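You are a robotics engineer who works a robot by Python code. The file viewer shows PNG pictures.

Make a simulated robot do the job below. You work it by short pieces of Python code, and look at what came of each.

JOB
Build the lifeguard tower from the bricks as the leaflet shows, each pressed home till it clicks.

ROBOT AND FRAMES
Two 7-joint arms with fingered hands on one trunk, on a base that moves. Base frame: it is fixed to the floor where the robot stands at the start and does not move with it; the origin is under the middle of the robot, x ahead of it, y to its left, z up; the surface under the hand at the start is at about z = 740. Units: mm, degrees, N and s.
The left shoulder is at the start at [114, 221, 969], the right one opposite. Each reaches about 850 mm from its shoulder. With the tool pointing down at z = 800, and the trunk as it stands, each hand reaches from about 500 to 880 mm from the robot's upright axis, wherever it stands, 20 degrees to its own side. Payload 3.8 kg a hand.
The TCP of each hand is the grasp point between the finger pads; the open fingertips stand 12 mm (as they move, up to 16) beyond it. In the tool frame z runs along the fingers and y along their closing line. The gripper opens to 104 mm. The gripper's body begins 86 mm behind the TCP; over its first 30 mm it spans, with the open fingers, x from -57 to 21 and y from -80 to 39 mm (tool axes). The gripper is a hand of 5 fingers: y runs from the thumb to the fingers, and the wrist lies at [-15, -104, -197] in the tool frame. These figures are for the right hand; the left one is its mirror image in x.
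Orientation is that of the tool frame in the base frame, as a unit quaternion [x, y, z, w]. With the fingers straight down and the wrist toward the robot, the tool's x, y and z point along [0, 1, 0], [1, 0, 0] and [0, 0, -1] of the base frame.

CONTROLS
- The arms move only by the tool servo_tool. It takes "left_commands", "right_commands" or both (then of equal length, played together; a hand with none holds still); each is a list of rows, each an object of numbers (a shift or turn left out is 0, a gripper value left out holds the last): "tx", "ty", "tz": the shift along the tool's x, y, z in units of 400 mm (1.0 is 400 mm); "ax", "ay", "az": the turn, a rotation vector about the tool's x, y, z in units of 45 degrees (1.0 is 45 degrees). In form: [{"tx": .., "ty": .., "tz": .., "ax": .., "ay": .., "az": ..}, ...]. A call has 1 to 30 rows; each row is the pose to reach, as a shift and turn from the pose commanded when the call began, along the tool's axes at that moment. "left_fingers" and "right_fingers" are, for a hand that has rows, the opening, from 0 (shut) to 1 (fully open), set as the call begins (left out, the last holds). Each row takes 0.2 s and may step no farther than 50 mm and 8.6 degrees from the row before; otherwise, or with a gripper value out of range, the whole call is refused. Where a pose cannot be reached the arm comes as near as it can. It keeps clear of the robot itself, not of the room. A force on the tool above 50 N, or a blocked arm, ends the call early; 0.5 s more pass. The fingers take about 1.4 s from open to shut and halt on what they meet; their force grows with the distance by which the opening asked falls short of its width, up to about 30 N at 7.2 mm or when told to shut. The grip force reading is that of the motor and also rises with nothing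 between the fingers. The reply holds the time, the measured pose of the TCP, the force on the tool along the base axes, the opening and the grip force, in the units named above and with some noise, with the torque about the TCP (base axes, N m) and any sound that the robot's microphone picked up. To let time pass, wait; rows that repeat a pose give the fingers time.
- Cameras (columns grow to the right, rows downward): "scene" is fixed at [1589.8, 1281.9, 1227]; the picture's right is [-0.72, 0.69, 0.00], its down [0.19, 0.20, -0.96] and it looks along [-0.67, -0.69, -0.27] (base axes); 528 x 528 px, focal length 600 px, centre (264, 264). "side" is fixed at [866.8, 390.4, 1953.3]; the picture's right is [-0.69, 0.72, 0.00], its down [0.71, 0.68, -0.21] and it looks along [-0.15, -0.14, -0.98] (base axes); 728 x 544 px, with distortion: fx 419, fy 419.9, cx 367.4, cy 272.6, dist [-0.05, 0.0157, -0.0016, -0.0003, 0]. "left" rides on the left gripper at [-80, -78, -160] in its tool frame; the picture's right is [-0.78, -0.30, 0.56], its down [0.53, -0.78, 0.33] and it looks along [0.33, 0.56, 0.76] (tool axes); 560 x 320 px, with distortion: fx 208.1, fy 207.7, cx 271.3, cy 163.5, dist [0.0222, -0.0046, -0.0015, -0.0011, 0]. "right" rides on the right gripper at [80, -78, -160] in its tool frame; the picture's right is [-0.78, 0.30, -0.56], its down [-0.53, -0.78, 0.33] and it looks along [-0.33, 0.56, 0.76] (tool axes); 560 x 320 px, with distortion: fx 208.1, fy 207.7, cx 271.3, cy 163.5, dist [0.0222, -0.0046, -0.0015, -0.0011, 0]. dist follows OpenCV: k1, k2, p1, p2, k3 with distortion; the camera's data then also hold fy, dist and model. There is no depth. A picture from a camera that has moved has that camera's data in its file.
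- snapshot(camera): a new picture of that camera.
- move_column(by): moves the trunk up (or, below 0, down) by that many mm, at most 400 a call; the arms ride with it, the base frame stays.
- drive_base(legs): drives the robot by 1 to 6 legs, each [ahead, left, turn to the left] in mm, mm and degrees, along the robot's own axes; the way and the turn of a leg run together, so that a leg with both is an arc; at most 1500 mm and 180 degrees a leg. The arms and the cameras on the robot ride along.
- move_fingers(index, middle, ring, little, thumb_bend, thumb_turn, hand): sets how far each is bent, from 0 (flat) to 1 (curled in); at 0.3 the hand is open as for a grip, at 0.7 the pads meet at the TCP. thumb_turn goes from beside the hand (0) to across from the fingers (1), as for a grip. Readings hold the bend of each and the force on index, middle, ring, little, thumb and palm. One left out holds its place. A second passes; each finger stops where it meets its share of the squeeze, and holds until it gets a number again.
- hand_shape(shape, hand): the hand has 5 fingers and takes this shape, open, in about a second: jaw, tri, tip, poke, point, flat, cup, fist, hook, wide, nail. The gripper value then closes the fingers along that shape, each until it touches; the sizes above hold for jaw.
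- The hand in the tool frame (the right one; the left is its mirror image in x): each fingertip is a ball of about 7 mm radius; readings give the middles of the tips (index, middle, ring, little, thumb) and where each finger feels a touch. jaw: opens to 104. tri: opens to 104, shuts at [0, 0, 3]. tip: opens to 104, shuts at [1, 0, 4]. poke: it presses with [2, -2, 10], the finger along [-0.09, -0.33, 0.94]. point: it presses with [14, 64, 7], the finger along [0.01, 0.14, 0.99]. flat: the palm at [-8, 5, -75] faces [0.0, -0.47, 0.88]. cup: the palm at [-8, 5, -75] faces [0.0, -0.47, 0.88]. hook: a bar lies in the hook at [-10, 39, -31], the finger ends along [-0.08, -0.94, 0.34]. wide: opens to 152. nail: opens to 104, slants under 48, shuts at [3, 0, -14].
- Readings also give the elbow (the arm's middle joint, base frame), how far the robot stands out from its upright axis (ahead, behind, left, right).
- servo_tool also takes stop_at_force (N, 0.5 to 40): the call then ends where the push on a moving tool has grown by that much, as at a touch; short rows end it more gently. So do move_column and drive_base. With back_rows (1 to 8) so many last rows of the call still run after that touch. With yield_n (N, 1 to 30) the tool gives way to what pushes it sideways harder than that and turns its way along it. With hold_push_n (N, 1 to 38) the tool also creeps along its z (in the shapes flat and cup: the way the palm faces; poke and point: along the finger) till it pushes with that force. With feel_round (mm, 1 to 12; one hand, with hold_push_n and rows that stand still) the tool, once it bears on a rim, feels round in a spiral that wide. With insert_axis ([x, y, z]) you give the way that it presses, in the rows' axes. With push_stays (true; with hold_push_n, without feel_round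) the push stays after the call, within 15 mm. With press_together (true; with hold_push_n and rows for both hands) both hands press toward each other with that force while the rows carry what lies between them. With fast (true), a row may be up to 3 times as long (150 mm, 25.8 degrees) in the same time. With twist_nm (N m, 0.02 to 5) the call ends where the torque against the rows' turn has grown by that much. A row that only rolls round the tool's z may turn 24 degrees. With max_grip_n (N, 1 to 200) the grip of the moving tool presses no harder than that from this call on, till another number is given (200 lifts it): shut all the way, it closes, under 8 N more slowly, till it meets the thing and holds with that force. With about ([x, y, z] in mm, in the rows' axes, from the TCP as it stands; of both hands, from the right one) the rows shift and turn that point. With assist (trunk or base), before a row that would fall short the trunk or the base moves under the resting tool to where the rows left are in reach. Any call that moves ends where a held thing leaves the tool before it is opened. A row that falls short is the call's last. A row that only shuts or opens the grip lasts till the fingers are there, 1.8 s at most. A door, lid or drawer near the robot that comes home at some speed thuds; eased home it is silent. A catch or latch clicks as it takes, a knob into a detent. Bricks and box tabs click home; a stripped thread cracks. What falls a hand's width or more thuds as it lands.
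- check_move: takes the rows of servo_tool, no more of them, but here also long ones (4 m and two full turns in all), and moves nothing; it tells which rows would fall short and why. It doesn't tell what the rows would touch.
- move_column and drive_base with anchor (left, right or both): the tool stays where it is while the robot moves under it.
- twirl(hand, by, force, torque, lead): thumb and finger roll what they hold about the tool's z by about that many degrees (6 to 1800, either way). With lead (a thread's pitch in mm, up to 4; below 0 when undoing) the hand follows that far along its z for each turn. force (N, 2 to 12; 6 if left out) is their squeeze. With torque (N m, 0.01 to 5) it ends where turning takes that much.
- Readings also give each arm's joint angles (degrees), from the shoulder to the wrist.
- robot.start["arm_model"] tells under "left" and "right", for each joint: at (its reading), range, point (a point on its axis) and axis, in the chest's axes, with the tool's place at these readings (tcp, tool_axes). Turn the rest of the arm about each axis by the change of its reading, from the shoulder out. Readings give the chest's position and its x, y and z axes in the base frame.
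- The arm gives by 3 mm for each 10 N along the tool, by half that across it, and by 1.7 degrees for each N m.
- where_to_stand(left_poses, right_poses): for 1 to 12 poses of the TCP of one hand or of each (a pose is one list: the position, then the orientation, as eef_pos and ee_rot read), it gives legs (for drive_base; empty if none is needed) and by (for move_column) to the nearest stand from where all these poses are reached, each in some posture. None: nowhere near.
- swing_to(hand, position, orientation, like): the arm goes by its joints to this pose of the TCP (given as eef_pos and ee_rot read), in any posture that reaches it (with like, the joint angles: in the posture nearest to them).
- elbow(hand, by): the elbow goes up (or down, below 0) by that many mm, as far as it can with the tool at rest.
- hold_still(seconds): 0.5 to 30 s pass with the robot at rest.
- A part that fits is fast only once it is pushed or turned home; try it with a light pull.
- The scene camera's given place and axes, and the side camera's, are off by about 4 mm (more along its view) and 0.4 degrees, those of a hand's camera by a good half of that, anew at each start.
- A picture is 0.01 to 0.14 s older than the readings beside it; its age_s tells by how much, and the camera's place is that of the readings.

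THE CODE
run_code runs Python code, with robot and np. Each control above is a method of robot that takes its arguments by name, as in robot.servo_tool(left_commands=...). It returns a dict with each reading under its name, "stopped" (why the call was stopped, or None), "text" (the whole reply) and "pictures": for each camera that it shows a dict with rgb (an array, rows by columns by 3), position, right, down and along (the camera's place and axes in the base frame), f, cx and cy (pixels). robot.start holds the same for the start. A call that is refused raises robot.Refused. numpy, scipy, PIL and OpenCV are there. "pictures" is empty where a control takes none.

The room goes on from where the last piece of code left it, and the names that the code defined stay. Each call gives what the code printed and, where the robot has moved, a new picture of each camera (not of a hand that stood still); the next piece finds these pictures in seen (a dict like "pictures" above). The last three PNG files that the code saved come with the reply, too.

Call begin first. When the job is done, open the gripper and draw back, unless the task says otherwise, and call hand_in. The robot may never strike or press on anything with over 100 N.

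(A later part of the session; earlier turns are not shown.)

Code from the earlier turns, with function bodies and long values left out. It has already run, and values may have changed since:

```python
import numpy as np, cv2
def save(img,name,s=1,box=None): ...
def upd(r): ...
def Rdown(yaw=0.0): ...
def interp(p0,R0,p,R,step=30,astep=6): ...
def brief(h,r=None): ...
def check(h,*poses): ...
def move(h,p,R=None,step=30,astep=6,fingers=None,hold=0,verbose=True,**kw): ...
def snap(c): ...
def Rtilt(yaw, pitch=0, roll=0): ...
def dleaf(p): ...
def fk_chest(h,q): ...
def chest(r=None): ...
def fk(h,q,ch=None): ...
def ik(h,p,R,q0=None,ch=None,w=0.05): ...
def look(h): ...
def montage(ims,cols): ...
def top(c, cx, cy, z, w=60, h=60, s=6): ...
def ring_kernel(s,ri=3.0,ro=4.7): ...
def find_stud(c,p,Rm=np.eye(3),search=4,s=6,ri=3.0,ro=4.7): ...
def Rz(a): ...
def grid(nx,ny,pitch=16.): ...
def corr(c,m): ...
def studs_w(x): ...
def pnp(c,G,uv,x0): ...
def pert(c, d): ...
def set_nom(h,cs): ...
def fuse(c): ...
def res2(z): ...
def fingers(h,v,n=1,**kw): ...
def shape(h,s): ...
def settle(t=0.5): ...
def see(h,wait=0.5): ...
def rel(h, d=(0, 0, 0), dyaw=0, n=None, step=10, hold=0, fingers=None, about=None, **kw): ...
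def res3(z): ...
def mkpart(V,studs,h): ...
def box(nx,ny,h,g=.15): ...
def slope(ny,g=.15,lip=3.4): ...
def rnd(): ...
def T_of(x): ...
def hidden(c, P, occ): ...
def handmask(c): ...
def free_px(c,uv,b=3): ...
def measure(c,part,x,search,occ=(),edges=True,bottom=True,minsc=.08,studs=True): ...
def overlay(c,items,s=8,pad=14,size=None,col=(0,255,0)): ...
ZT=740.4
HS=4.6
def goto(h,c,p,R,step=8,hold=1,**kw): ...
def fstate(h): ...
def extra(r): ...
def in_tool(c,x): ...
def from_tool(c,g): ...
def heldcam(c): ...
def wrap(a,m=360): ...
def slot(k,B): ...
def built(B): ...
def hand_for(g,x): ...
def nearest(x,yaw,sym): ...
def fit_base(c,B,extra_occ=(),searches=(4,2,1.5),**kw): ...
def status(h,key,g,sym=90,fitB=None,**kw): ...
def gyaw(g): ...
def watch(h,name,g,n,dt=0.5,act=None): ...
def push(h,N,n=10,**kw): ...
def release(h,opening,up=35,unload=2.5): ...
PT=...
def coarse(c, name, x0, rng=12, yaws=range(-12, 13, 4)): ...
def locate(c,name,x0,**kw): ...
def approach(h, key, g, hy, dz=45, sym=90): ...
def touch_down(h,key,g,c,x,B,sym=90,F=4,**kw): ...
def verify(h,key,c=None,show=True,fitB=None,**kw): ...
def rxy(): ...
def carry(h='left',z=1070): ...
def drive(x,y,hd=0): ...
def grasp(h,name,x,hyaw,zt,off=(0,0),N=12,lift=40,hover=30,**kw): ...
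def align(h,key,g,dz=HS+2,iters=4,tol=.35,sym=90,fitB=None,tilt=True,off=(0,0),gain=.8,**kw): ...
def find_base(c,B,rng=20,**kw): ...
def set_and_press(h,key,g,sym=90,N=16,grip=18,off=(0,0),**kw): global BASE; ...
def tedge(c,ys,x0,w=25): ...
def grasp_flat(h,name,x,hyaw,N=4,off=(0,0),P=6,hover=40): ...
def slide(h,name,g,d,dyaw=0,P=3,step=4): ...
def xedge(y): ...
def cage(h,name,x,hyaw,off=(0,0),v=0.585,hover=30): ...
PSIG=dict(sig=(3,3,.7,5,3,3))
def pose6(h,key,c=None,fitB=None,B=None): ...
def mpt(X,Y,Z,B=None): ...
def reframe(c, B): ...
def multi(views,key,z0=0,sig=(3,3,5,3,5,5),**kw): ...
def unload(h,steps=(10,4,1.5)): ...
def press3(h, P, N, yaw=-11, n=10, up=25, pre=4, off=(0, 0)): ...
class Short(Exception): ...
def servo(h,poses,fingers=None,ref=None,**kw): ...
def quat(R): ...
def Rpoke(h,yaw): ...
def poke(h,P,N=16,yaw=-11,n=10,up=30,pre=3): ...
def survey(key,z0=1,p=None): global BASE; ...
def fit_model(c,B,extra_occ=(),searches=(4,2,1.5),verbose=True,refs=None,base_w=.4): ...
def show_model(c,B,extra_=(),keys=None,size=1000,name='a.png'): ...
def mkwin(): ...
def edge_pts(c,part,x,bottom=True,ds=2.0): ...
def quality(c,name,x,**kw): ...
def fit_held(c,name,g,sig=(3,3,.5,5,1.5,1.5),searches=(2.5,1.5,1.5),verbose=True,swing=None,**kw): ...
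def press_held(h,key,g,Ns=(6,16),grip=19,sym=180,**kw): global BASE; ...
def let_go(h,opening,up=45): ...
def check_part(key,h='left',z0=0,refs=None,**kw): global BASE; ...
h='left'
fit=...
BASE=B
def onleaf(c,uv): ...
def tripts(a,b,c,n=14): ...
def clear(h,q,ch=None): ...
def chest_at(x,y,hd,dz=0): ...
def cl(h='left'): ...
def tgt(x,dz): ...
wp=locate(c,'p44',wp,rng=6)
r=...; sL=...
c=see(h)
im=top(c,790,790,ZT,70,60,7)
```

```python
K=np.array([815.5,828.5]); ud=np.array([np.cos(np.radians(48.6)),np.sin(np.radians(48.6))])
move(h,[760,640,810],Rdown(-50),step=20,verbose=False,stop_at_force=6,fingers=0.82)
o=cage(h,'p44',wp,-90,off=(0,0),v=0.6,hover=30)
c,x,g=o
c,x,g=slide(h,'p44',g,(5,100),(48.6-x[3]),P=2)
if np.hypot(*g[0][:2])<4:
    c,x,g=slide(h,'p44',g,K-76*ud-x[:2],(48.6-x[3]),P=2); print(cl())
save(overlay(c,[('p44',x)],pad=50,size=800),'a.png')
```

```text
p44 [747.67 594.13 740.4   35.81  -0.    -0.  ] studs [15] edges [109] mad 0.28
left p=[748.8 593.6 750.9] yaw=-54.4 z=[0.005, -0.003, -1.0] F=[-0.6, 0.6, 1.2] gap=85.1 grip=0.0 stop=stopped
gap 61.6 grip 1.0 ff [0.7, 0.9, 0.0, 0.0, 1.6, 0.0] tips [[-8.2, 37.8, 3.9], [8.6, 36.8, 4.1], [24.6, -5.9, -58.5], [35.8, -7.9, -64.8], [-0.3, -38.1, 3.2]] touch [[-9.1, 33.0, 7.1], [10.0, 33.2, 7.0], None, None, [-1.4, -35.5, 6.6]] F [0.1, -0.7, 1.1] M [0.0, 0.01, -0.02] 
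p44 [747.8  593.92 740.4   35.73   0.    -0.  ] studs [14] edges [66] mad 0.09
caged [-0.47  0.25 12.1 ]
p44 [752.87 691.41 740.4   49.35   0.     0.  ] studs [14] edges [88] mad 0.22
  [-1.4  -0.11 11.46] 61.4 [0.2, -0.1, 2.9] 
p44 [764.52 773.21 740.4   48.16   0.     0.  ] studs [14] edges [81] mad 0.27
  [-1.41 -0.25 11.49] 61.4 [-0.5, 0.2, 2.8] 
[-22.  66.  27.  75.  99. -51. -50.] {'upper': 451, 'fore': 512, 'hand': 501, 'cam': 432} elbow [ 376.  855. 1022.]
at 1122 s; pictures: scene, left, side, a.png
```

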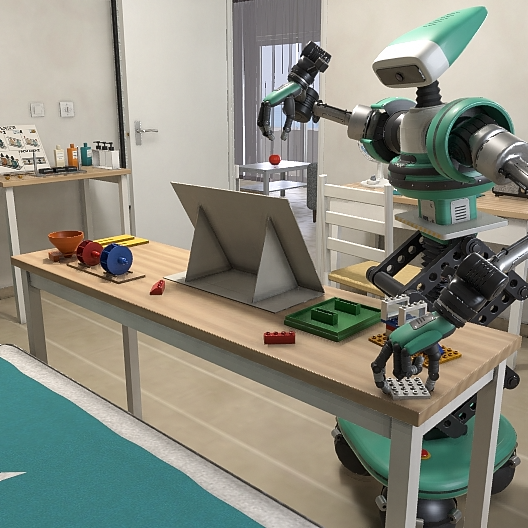

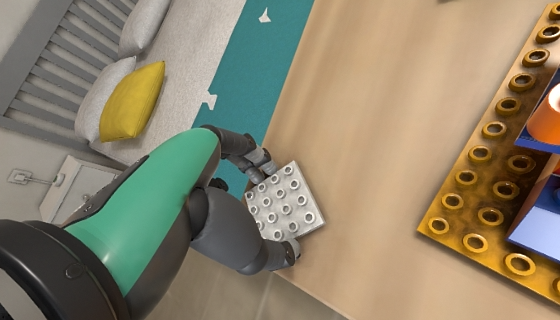

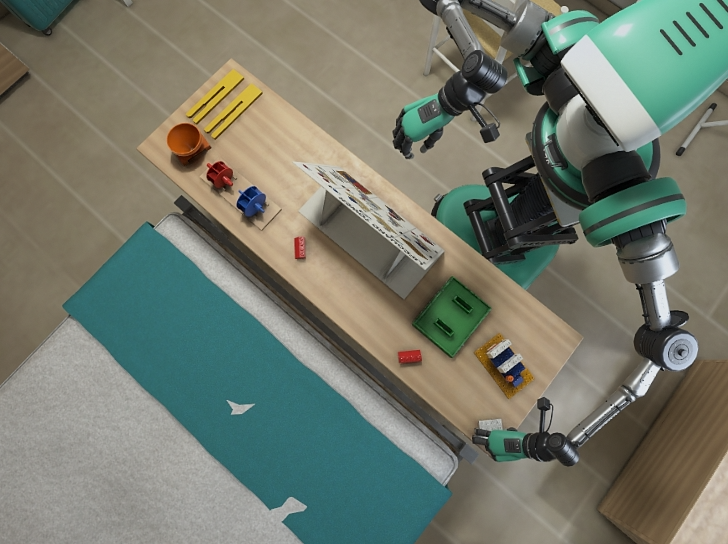

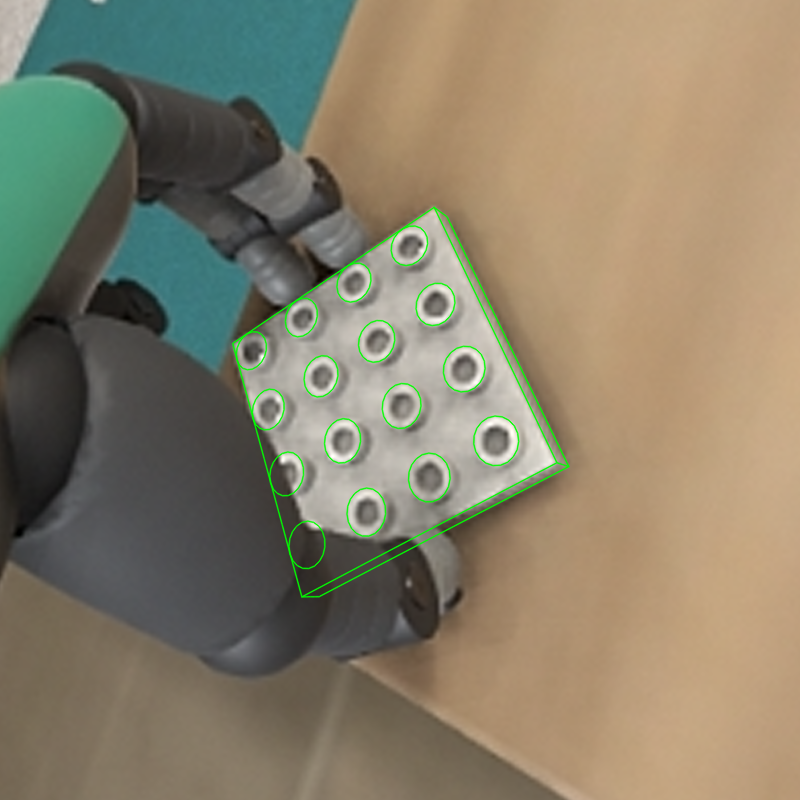

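```python
def inside(x):
    v=K-x[:2]; e1=np.array([np.cos(np.radians(3.6)),np.sin(np.radians(3.6))]); e2=np.array([-e1[1],e1[0]]); return np.round([v@e1,v@e2],1)
def topmark(c,x):
    im=top(c,790,800,ZT,70,60,7).copy(); tp=lambda P:(int(490+(800-P[1])*7),int(420+(790-P[0])*7))
    e1=np.array([np.cos(np.radians(3.6)),np.sin(np.radians(3.6))]); e2=np.array([-e1[1],e1[0]])
    cv2.line(im,tp(K),tp(K-120*e1),(255,0,0),1); cv2.line(im,tp(K),tp(K-120*e2),(255,0,0),1)
    Q=[x[:2]+(Rz(x[3])@[a*32,b*32,0])[:2] for a,b in((1,1),(1,-1),(-1,-1),(-1,1))]
    for i in range(4): cv2.line(im,tp(Q[i]),tp(Q[(i+1)%4]),(0,255,0),1)
    cv2.circle(im,tp(x),4,(0,0,255),-1); return im
c,x,g=slide(h,'p44',g,K-56*ud-x[:2],0,P=1.5,step=2.5); print(inside(x))
d=K-38*ud-x[:2]; r=rel(h,(d[0],d[1],0),step=1.5,stop_at_force=6)
c=see(h); x0=from_tool(c,g); x0[2]=ZT; x0[4:]=0; x=fit(heldcam(c),'p44',x0,searches=(5,3,1.5)); g=in_tool(c,x); print(g[0],inside(x),fstate(h))
save(topmark(c,x),'a.png')
```

```text
p44 [777.85 784.93 740.4   48.19   0.     0.  ] studs [14] edges [80] mad 0.26
  [-1.34 -0.41 12.09] 61.4 [-0.9, 0.2, 0.5] 
[40.3 41.1]
p44 [791.04 799.6  740.4   48.22   0.     0.  ] studs [14] edges [85] mad 0.27
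[-1.68 -0.51 11.59] [26.2 27.3] gap 61.3 grip 0.4 ff [2.2, 0.5, 0.0, 0.0, 0.9, 0.0] tips [[-8.6, 36.8, 4.0], [8.6, 36.8, 4.1], [24.5, -6.4, -56.2], [36.6, -8.9, -63.0], [-0.2, -39.4, 3.8]] touch [[-11.4, 37.5, 10.7], [8.8, 30.7, 5.9], None, None, [-1.0, -33.2, 5.0]] F [-0.3, -0.3, 3.0] M [-0.08, -0.03, 0.01]
at 1128 s; pictures: scene, left, side, a.png
```

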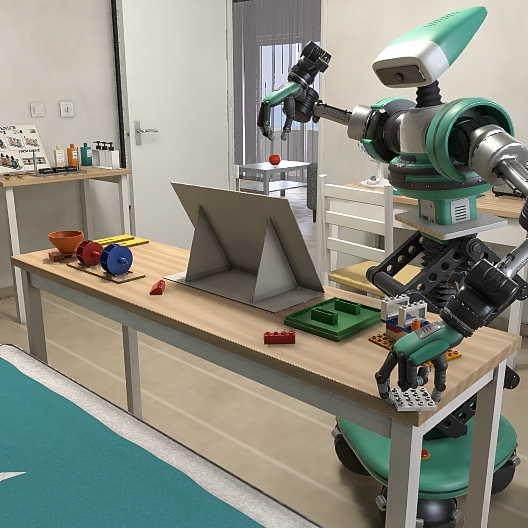

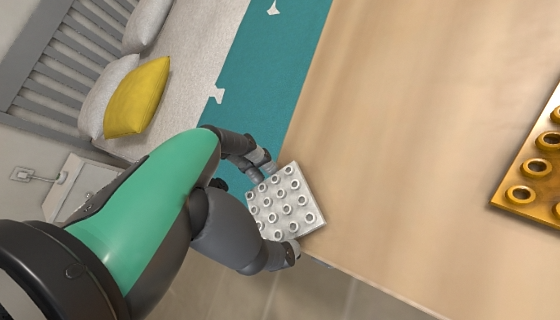

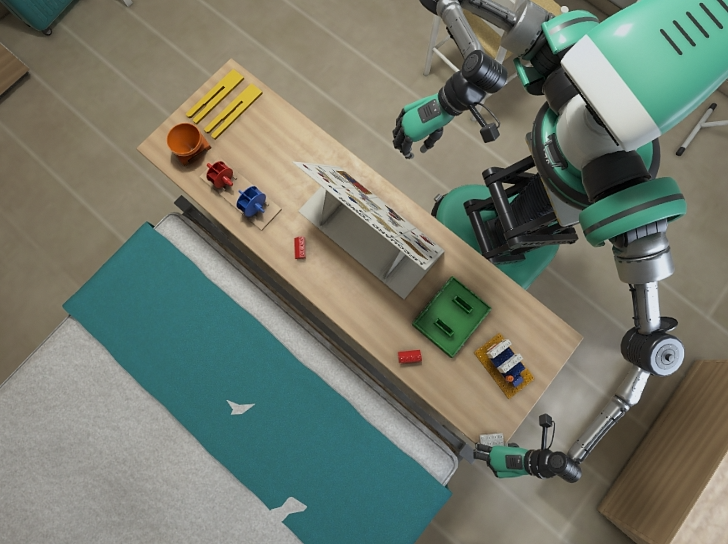

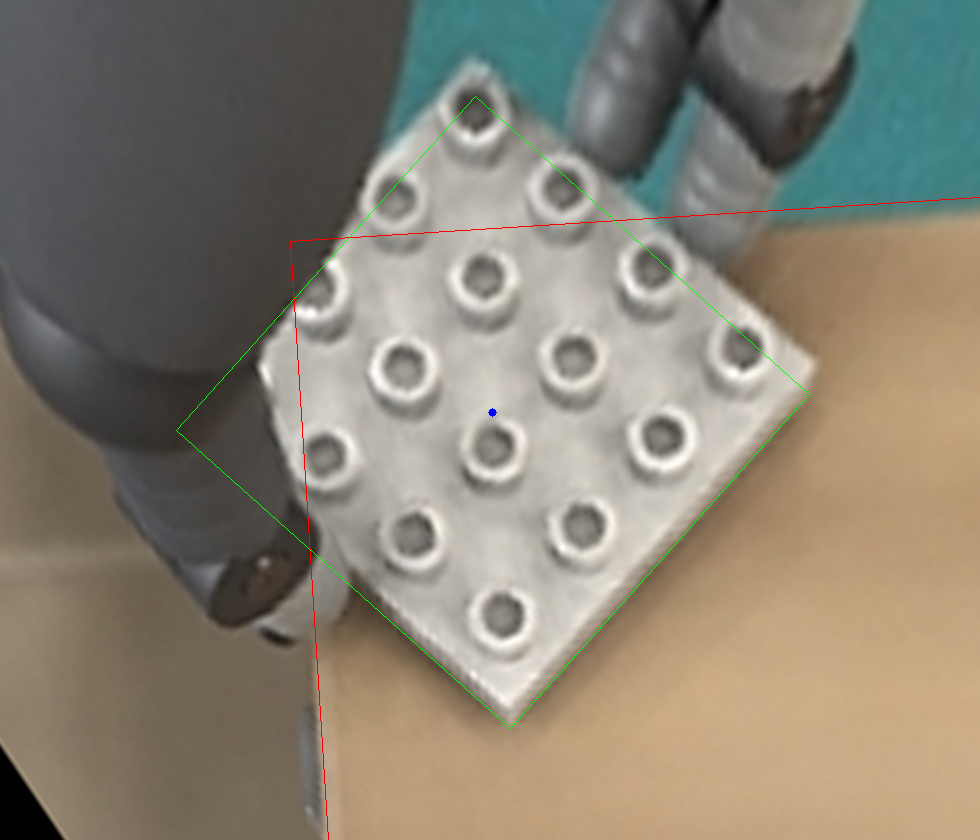

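```python
e1=np.array([np.cos(np.radians(3.6)),np.sin(np.radians(3.6))]); e2=np.array([-e1[1],e1[0]])
d=6*e1+8.3*e2; r=rel(h,(d[0],d[1],0.3),step=1.2,stop_at_force=6)
c=see(h); x0=from_tool(c,g); x0[2]=ZT; x0[4:]=0; x=fit(heldcam(c),'p44',x0,searches=(5,3,1.5)); g=in_tool(c,x); print(g[0],inside(x),fstate(h))
r=fingers(h,0.78,4); print(fstate(h)); r=rel(h,(0,0,32),step=4,stop_at_force=4)
shape(h,'tip'); fingers(h,0.76,3)
c=see(h); wp=fit(c,'p44',x); print(inside(wp),fstate(h)); save(topmark(c,wp),'a.png')
```

```text
p44 [796.81 809.27 740.4   48.26   0.     0.  ] studs [14] edges [78] mad 0.22
[-1.57 -0.44 11.69] [19.9 18. ] gap 61.5 grip 0.9 ff [0.6, 0.4, 0.0, 0.0, 0.7, 0.1] tips [[-8.4, 36.3, 4.9], [8.6, 36.8, 4.1], [24.5, -6.4, -56.2], [36.6, -8.9, -63.0], [-0.2, -39.4, 3.8]] touch [[-10.7, 35.1, 8.0], [8.9, 30.6, 6.7], None, None, [-0.2, -32.7, 6.3]] F [-0.5, 0.2, 1.1] M [0.01, -0.02, 0.02]
gap 81.2 grip 0.0 ff [0.0, 0.1, 0.1, 0.1, 0.0, 0.0] tips [[-8.4, 47.8, 3.3], [9.7, 48.6, 4.1], [25.1, -6.6, -54.9], [36.2, -7.6, -61.8], [0.1, -49.2, 3.0]] touch None F [0.4, 0.4, -0.6] M [-0.02, 0.02, 0.01]
p44 [796.68 809.94 740.4   48.34   0.     0.  ] studs [15] edges [126] mad 0.24
[19.9 17.3] gap 79.3 grip 0.0 ff [0.0, 0.0, 0.1, 0.1, 0.0, 0.0] tips [[0.2, 46.5, 4.0], [9.0, -3.3, -46.4], [25.1, -6.6, -54.9], [35.6, -8.3, -62.0], [-0.3, -47.9, 2.8]] touch None F [0.1, 0.6, -0.2] M [0.0, 0.0, 0.03]
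at 1140 s; pictures: scene, left, side, a.png
```

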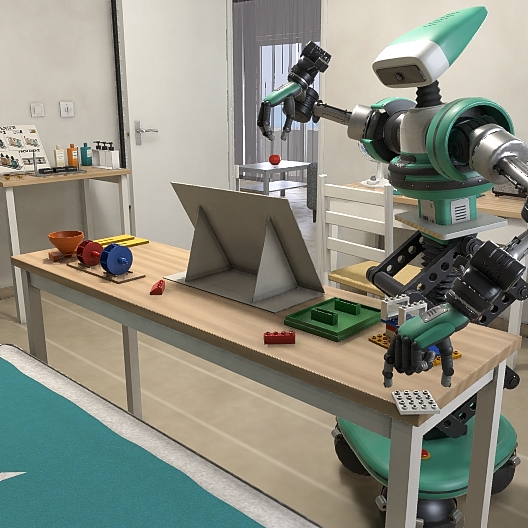

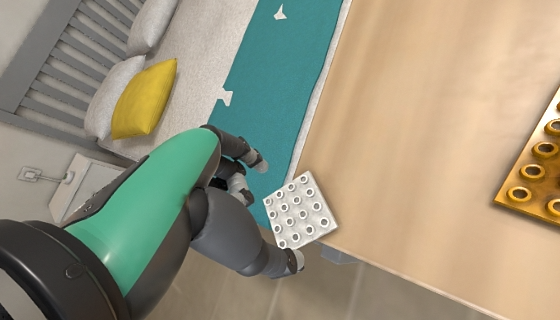

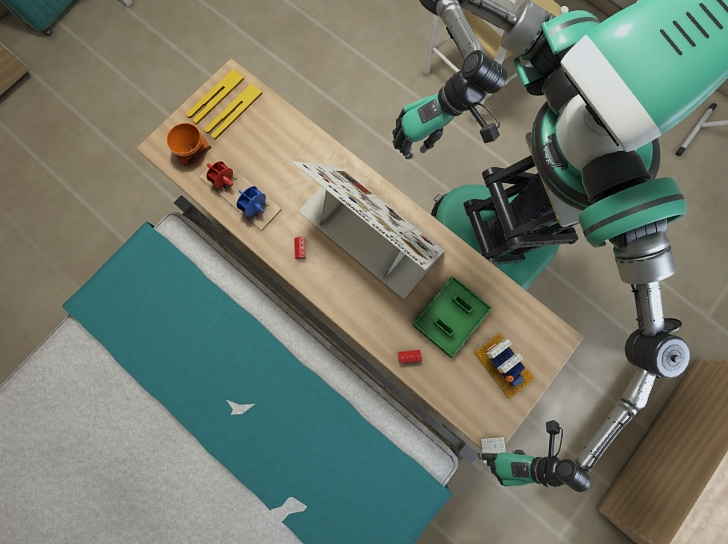

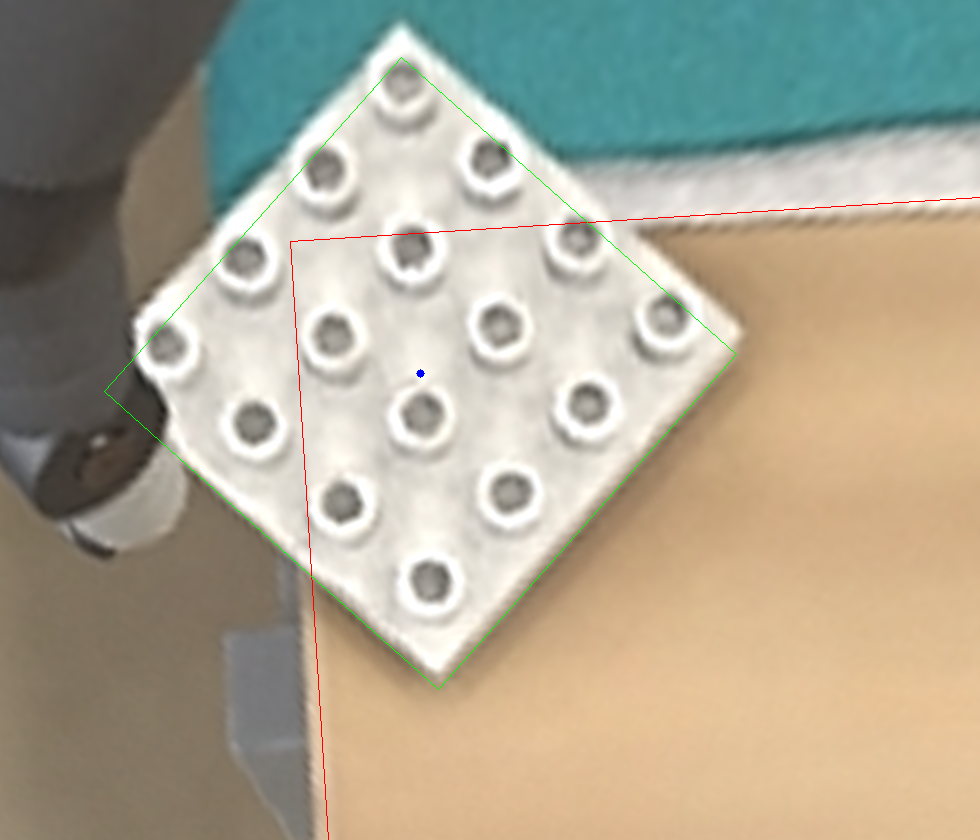

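```python
g=grasp(h,'p44',wp,-90,6.3,off=(1.5,0),N=8,lift=0,hover=22)
```

```text
p44 [796.26 809.41 740.4   48.35   0.     0.  ] studs [15] edges [95] mad 0.17
 off [0.68 0.61 0.  ]
 off [-0.57 -0.15  1.21]
 off [ 0.64 -0.09 -0.2 ]
gap 58.0 grip 8.3 ff [7.8, 0.0, 0.0, 0.0, 7.6, 0.1] tips [[-0.2, 34.7, 3.6], [9.3, -3.2, -58.8], [25.4, -5.0, -64.5], [37.6, -4.5, -71.9], [-0.4, -38.4, 3.1]] touch [[-0.2, 31.7, 3.5], None, None, None, [-0.2, -32.6, 3.8]] F [0.5, 0.1, 0.7] M [0.03, -0.05, 0.01] 
p44 [796.07 810.   740.29  48.01   0.53   0.37] studs [13] edges [85] mad 0.25
gripped [-1.36 -0.49  6.61]
at 1150 s; pictures: scene, left, side, a.png
```

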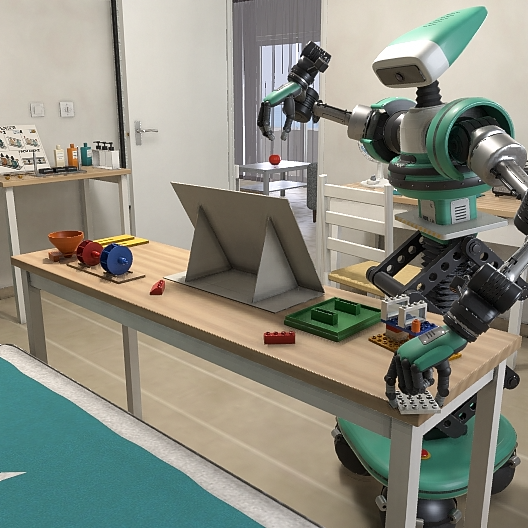

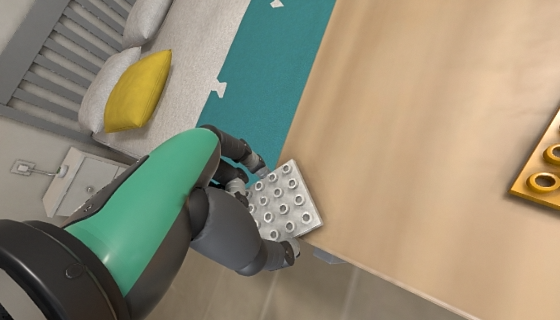

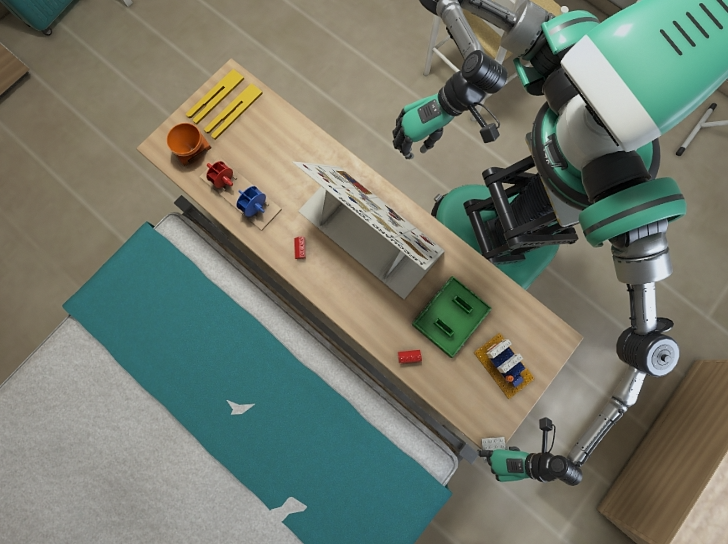

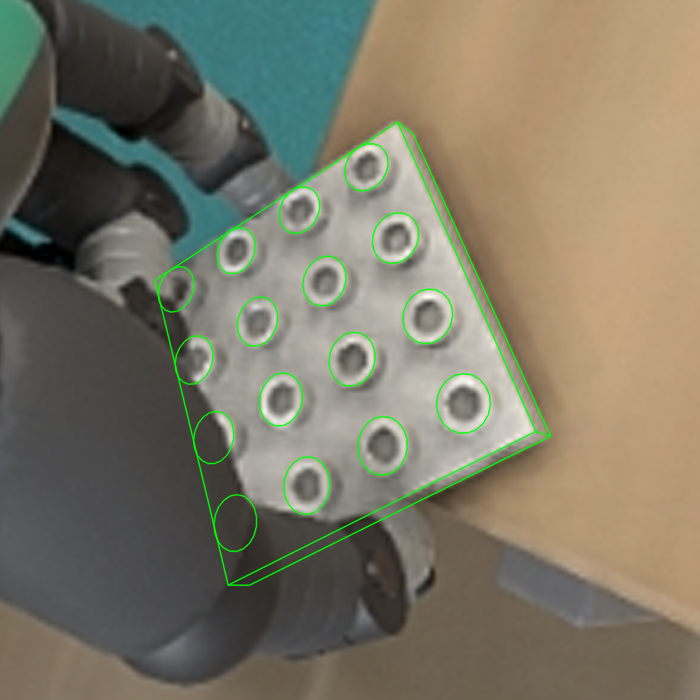

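```python
r=rel(h,(0,0,10),step=2); print(fstate(h),extra(r))
c=see(h); x=fit_held(c,'p44',g,**PSIG); g=in_tool(c,x); print(g[0])
if x[2]>747:
    move(h,[755,740,770],step=8,verbose=False); move(h,[750,620,800],step=12)
    c=see(h); x=fit_held(c,'p44',g,**PSIG); g=in_tool(c,x); print(g[0],fstate(h))
save(overlay(c,[('p44',x)],pad=20,size=800),'a.png')
```

```text
gap 58.8 grip 8.0 ff [7.3, 0.1, 0.0, 0.0, 7.2, 0.0] tips [[0.6, 35.0, 4.3], [9.3, -3.2, -58.8], [25.4, -5.0, -64.5], [37.6, -4.5, -71.9], [-0.8, -37.8, 2.9]] touch [[0.4, 30.5, 3.7], None, None, None, [-1.0, -33.6, 2.7]] F [0.6, 1.4, -0.1] M [-0.02, -0.01, 0.03] 
p44 [795.33 810.18 749.31  49.89   0.21   0.16] studs [13] edges [66] mad 0.27
[-1.47 -0.29  7.11]
left p=[749.  619.7 801. ] yaw=-41.6 z=[0.0, 0.0, -1.0] F=[0.7, 0.1, -0.7] gap=57.7 grip=8.0 stop=None
p44 [747.69 618.46 793.9   49.79   0.1    0.37] studs [12] edges [70] mad 0.2
[-1.62 -0.18  6.73] gap 57.3 grip 7.6 ff [7.5, 0.0, 0.0, 0.1, 7.5, 0.0] tips [[0.2, 35.1, 4.3], [9.3, -3.2, -58.8], [25.4, -5.0, -64.5], [37.6, -4.5, -71.9], [-1.6, -38.1, 3.2]] touch [[0.4, 30.5, 4.2], None, None, None, [-1.4, -33.1, 2.7]] F [0.1, 0.0, 0.1] M [-0.01, -0.01, 0.01]
at 1157 s; pictures: scene, left, side, a.png
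```

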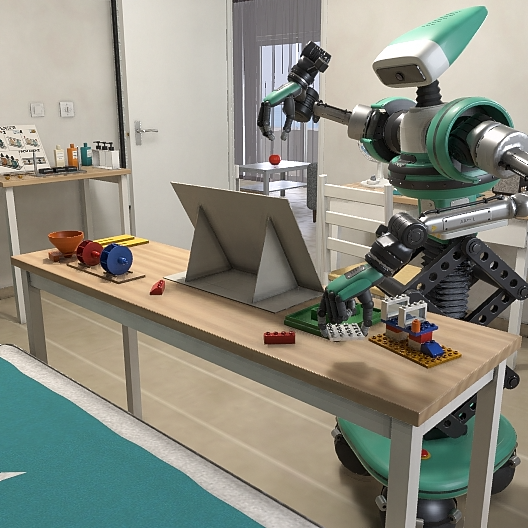

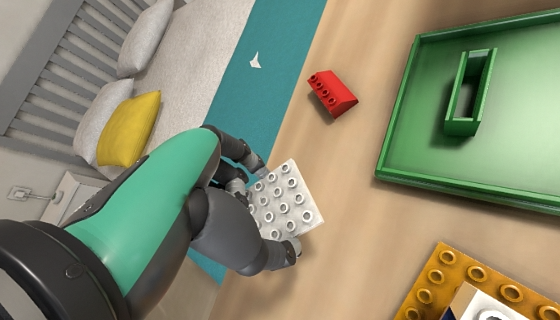

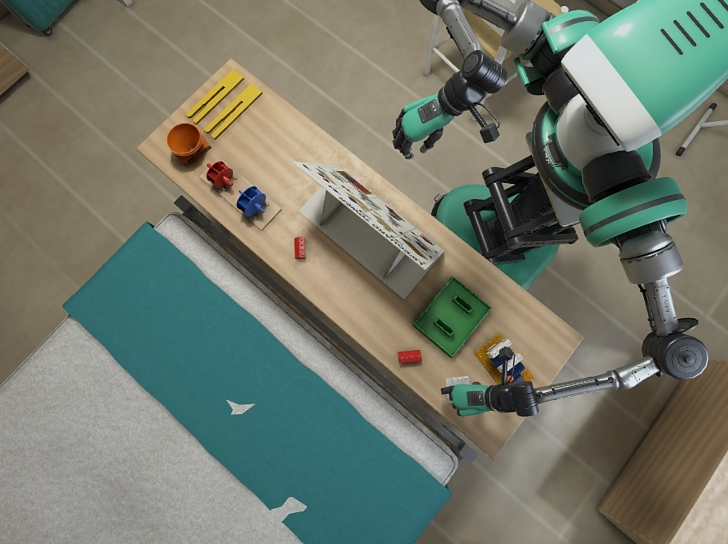

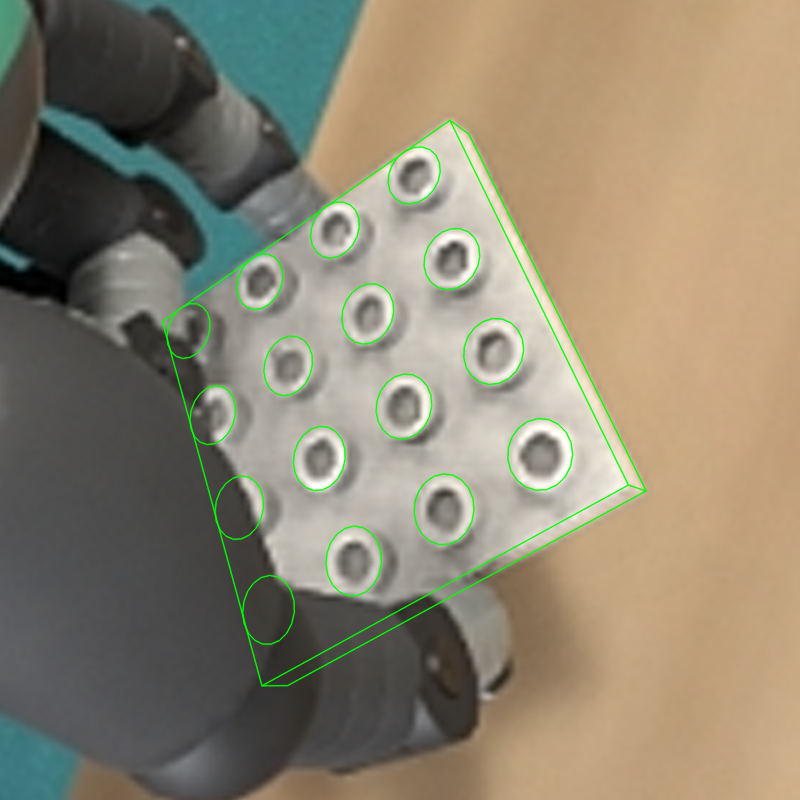

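```python
move(h,[755,460,885],step=15,verbose=False); print(cl())
drive(45,420,0); print(brief(h),cl())
r=approach(h,'ceil',g,-11,dz=48); print(cl())
c=see(h); x=fit_held(c,'p44',g,**PSIG); g=in_tool(c,x); print(g[0])
BASE=fit_model(c,BASE,[(PT['p44'],x)],searches=(6,2.5,1.5))
show_model(c,BASE,[('p44',x)],keys=['deck','win1','win2'])
```

```text
[-30. 115.  22. 106.  87. -31.  26.] {'upper': 443, 'fore': 219, 'hand': 185, 'cam': 115} elbow [ 493.  773. 1209.]
at [ 50.5 426.9  -0.1] None 
left p=[594.7 766.  884. ] yaw=-11.3 z=[-0.002, -0.001, -1.0] F=[0.7, -0.1, -0.2] gap=57.3 grip=8.2 stop=None [-30. 115.  22. 106.  87. -31.  26.] {'upper': 593, 'fore': 480, 'hand': 427, 'cam': 380} elbow [ 211.  907. 1210.]
left p=[598.9 652.3 884.2] yaw=-11.4 z=[0.011, -0.001, -1.0] F=[0.5, 0.3, -0.5] gap=57.6 grip=8.2 stop=None
[-38. 130.  30. 112.  70. -32.  59.] {'upper': 593, 'fore': 373, 'hand': 314, 'cam': 274} elbow [ 267.  862. 1241.]
p44 [598.9  651.12 877.87  77.84   0.3   -0.61] studs [12] edges [73] mad 0.28
[-0.74 -0.06  6.65]
model [602.5  682.23 740.72  79.6    0.12   0.28] [16, 1, 0, 4] [0, 29, 47, 89] mad 0.3
at 1170 s; pictures: scene, right, left, side, a.png
```

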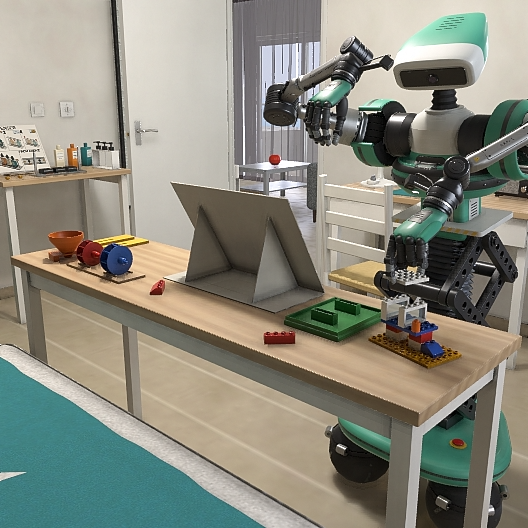

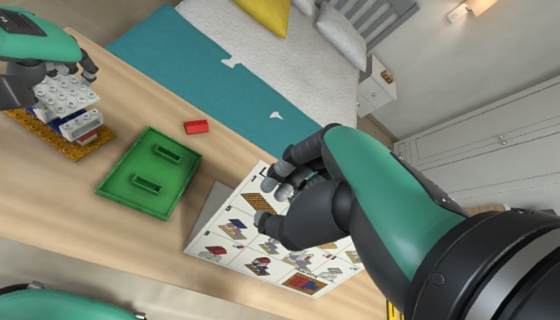

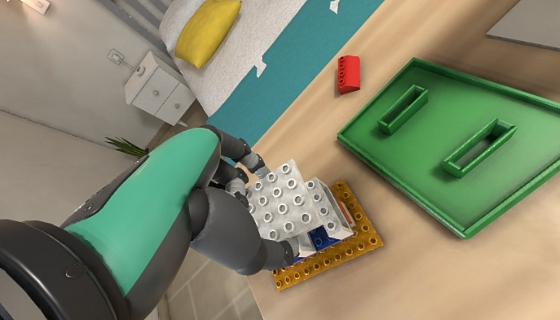

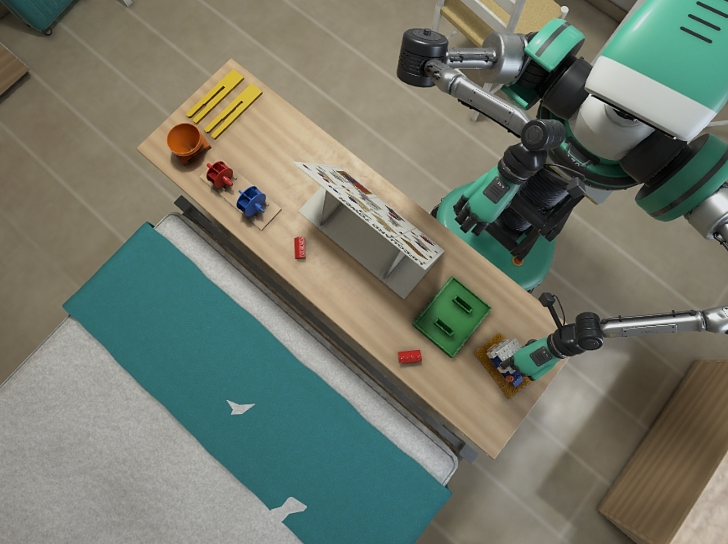

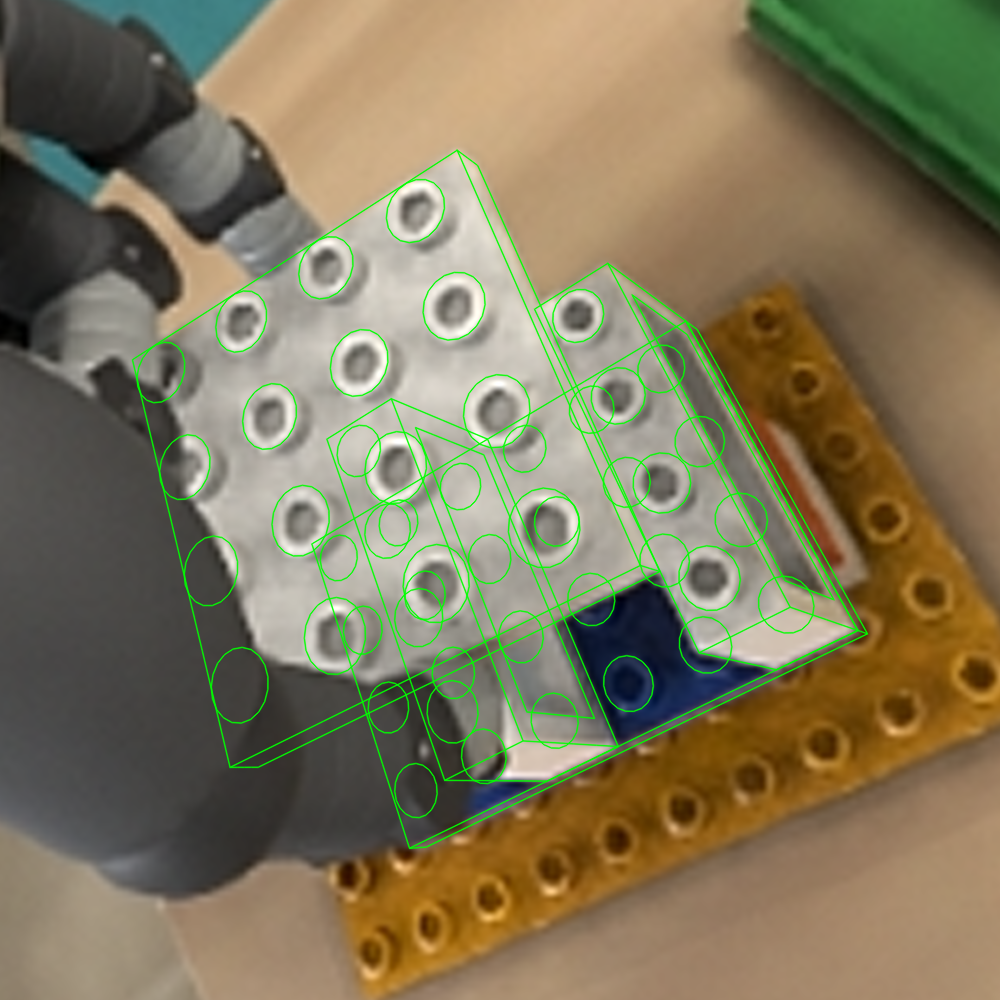

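```python
r=upd(robot.elbow(hand=h,by=-190)); print(extra(r),brief(h),cl())
c,x,B,g=align(h,'ceil',g,dz=30,iters=2,fitB=fit_model,**PSIG); BASE=B
Bb=fit_base(c,B,[(PT['p44'],x)]); print('slot diff base-only vs all',slot('ceil',Bb)-slot('ceil',B))
c,x,B,g=align(h,'ceil',g,dz=HS+2.5,iters=4,fitB=fit_model,**PSIG); BASE=B
Bb=fit_base(c,B,[(PT['p44'],x)]); print('slot diff base-only vs all',slot('ceil',Bb)-slot('ceil',B))
show_model(c,B,[('p44',x)],keys=['win1']); print(cl())
```

```text
left hand out of reach, approached as far as the arm can: row 1 left p=[598.9 652.3 884.4] yaw=-11.4 z=[0.014, 0.001, -1.0] F=[0.8, 0.8, 0.0] gap=58.6 grip=8.1 stop=None [-59. 116.  60. 113.  66. -48.  49.] {'upper': 588, 'fore': 373, 'hand': 314, 'cam': 273} elbow [ 254.  896. 1157.]
err [ 1.57  0.28 47.35 -0.68  0.24 -1.24] in tool [-1.41 -0.02  6.83] B [602.72 682.03 740.65  79.69]
err [ 0.27  1.29 30.04 -1.54  0.42  1.19] in tool [-0.72  0.08  7.14] B [602.   682.12 740.69  79.62]
err [ 0.28  0.38 30.15  0.97 -0.59  0.01] in tool [-1.35 -0.14  7.22] B [602.26 681.96 740.83  79.66]
base [602.04 681.96 741.37  79.6    0.     0.01] studs [16] edges [0] mad 0.27
slot diff base-only vs all [-0.35  0.49  0.7  -0.07 -0.31 -0.06]
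err [ 0.33  0.28 30.01  1.   -0.52  0.01] in tool [-1.35 -0.14  7.22] B [602.24 682.   740.9   79.65]
err [-1.07 -0.53  7.18 -0.31  0.55  0.53] in tool [-1.56 -0.38  6.59] B [601.85 682.54 740.58  79.77]
err [-0.04 -0.15  6.93  0.21  0.16 -0.47] in tool [-1.33 -0.2   6.83] B [602.29 683.31 740.42  79.83]
base [602.   682.98 741.07  79.59   0.01  -0.03] studs [16] edges [0] mad 0.34
slot diff base-only vs all [-0.89 -0.27  0.64 -0.23 -0.02 -0.3 ]
[-59. 122.  48. 110.  56. -38.  61.] {'upper': 598, 'fore': 367, 'hand': 319, 'cam': 266} elbow [ 268.  885. 1177.]
at 1179 s; pictures: scene, left, side, a.png
```

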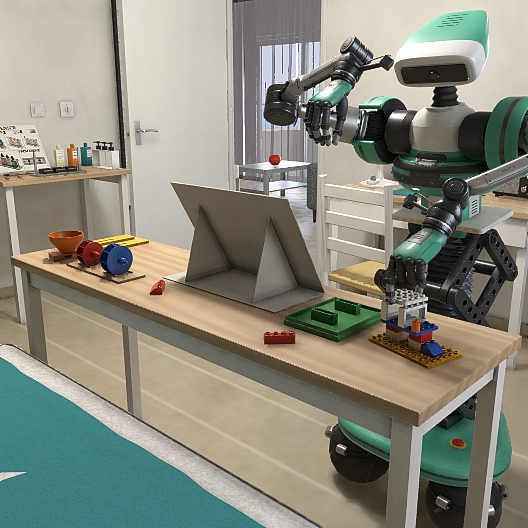

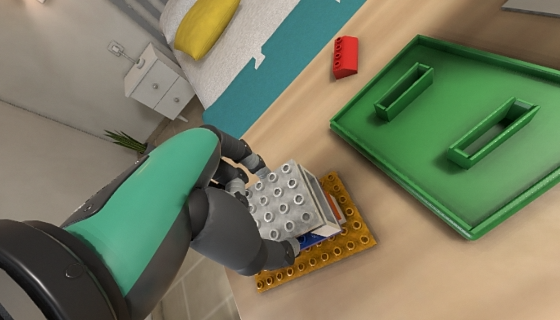

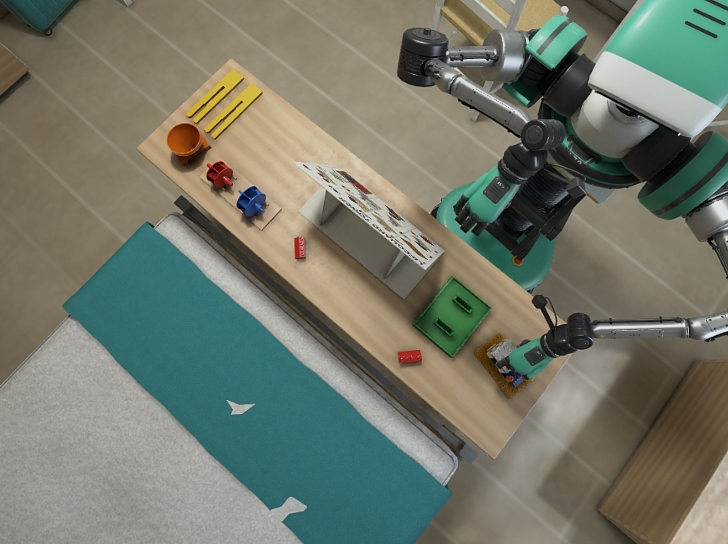

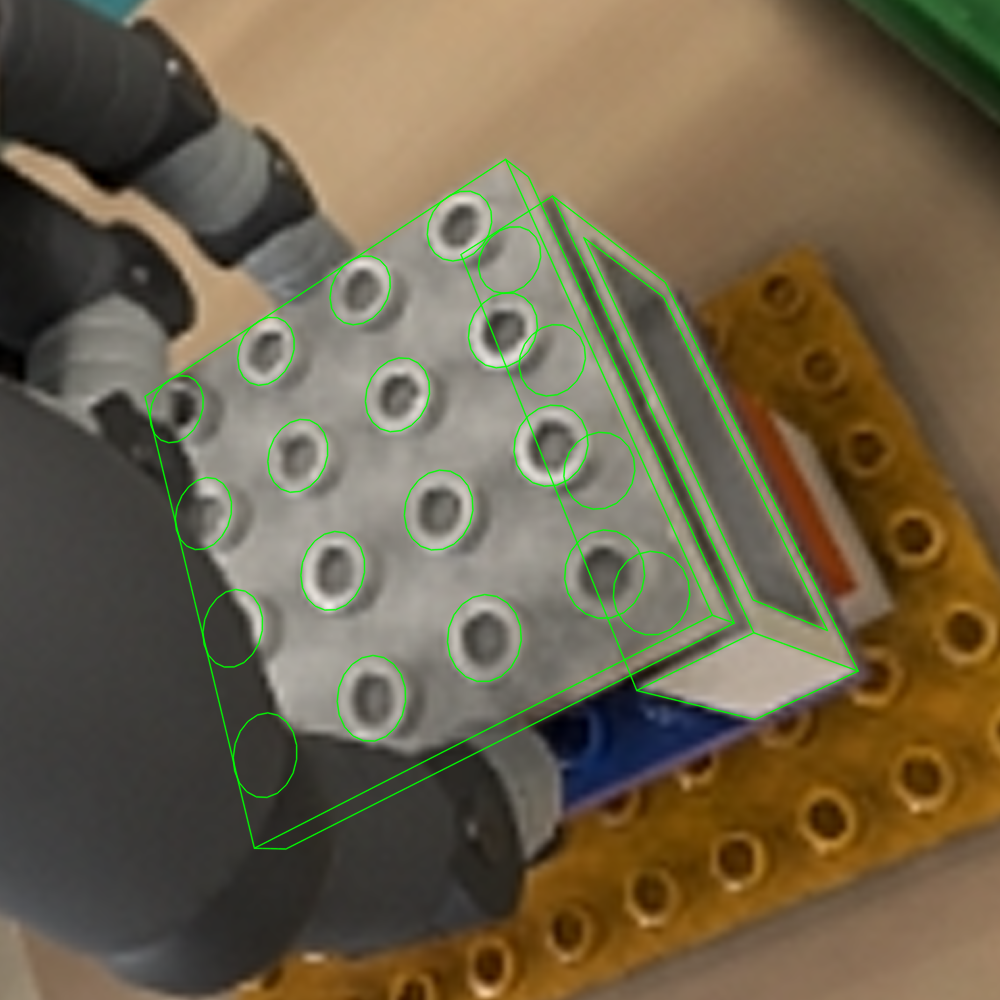

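```python
o=touch_down(h,'ceil',g,c,x,B,F=2.5,fitB=fit_model,**PSIG)
if o: c,x,B,g=o; BASE=B
print(fstate(h),cl())
show_model(c,B,[('p44',x)],keys=['win1'])
```

```text
left p=[595.6 651.4 839.2] yaw=-9.8 z=[0.015, -0.006, -1.0] F=[1.3, -0.4, 2.1] gap=58.6 grip=8.6 stop=stopped  stopped in row 4 (left hand): the force on the tool changed 
err [-0.3  -0.44  3.32  0.44  0.19  0.31] in tool [-1.42 -0.15  5.81] B [601.6  681.97 740.18  79.62] tcp [595.86 651.39 838.88] F [-0.2, -0.5, 2.6]
gap 58.3 grip 8.2 ff [7.7, 0.1, 0.1, 0.1, 7.4, 0.0] tips [[-0.7, 35.7, 3.6], [9.3, -3.2, -58.8], [25.4, -5.0, -64.5], [37.6, -4.5, -71.9], [-0.7, -38.5, 3.1]] touch [[-1.0, 31.0, 3.9], None, None, None, [-0.8, -32.5, 2.6]] F [-0.2, -0.5, 2.6] M [-0.01, -0.01, -0.01] [-60. 122.  47. 110.  56. -38.  62.] {'upper': 600, 'fore': 365, 'hand': 318, 'cam': 265} elbow [ 271.  882. 1181.]
at 1181 s; pictures: scene, right, left, side, a.png
```

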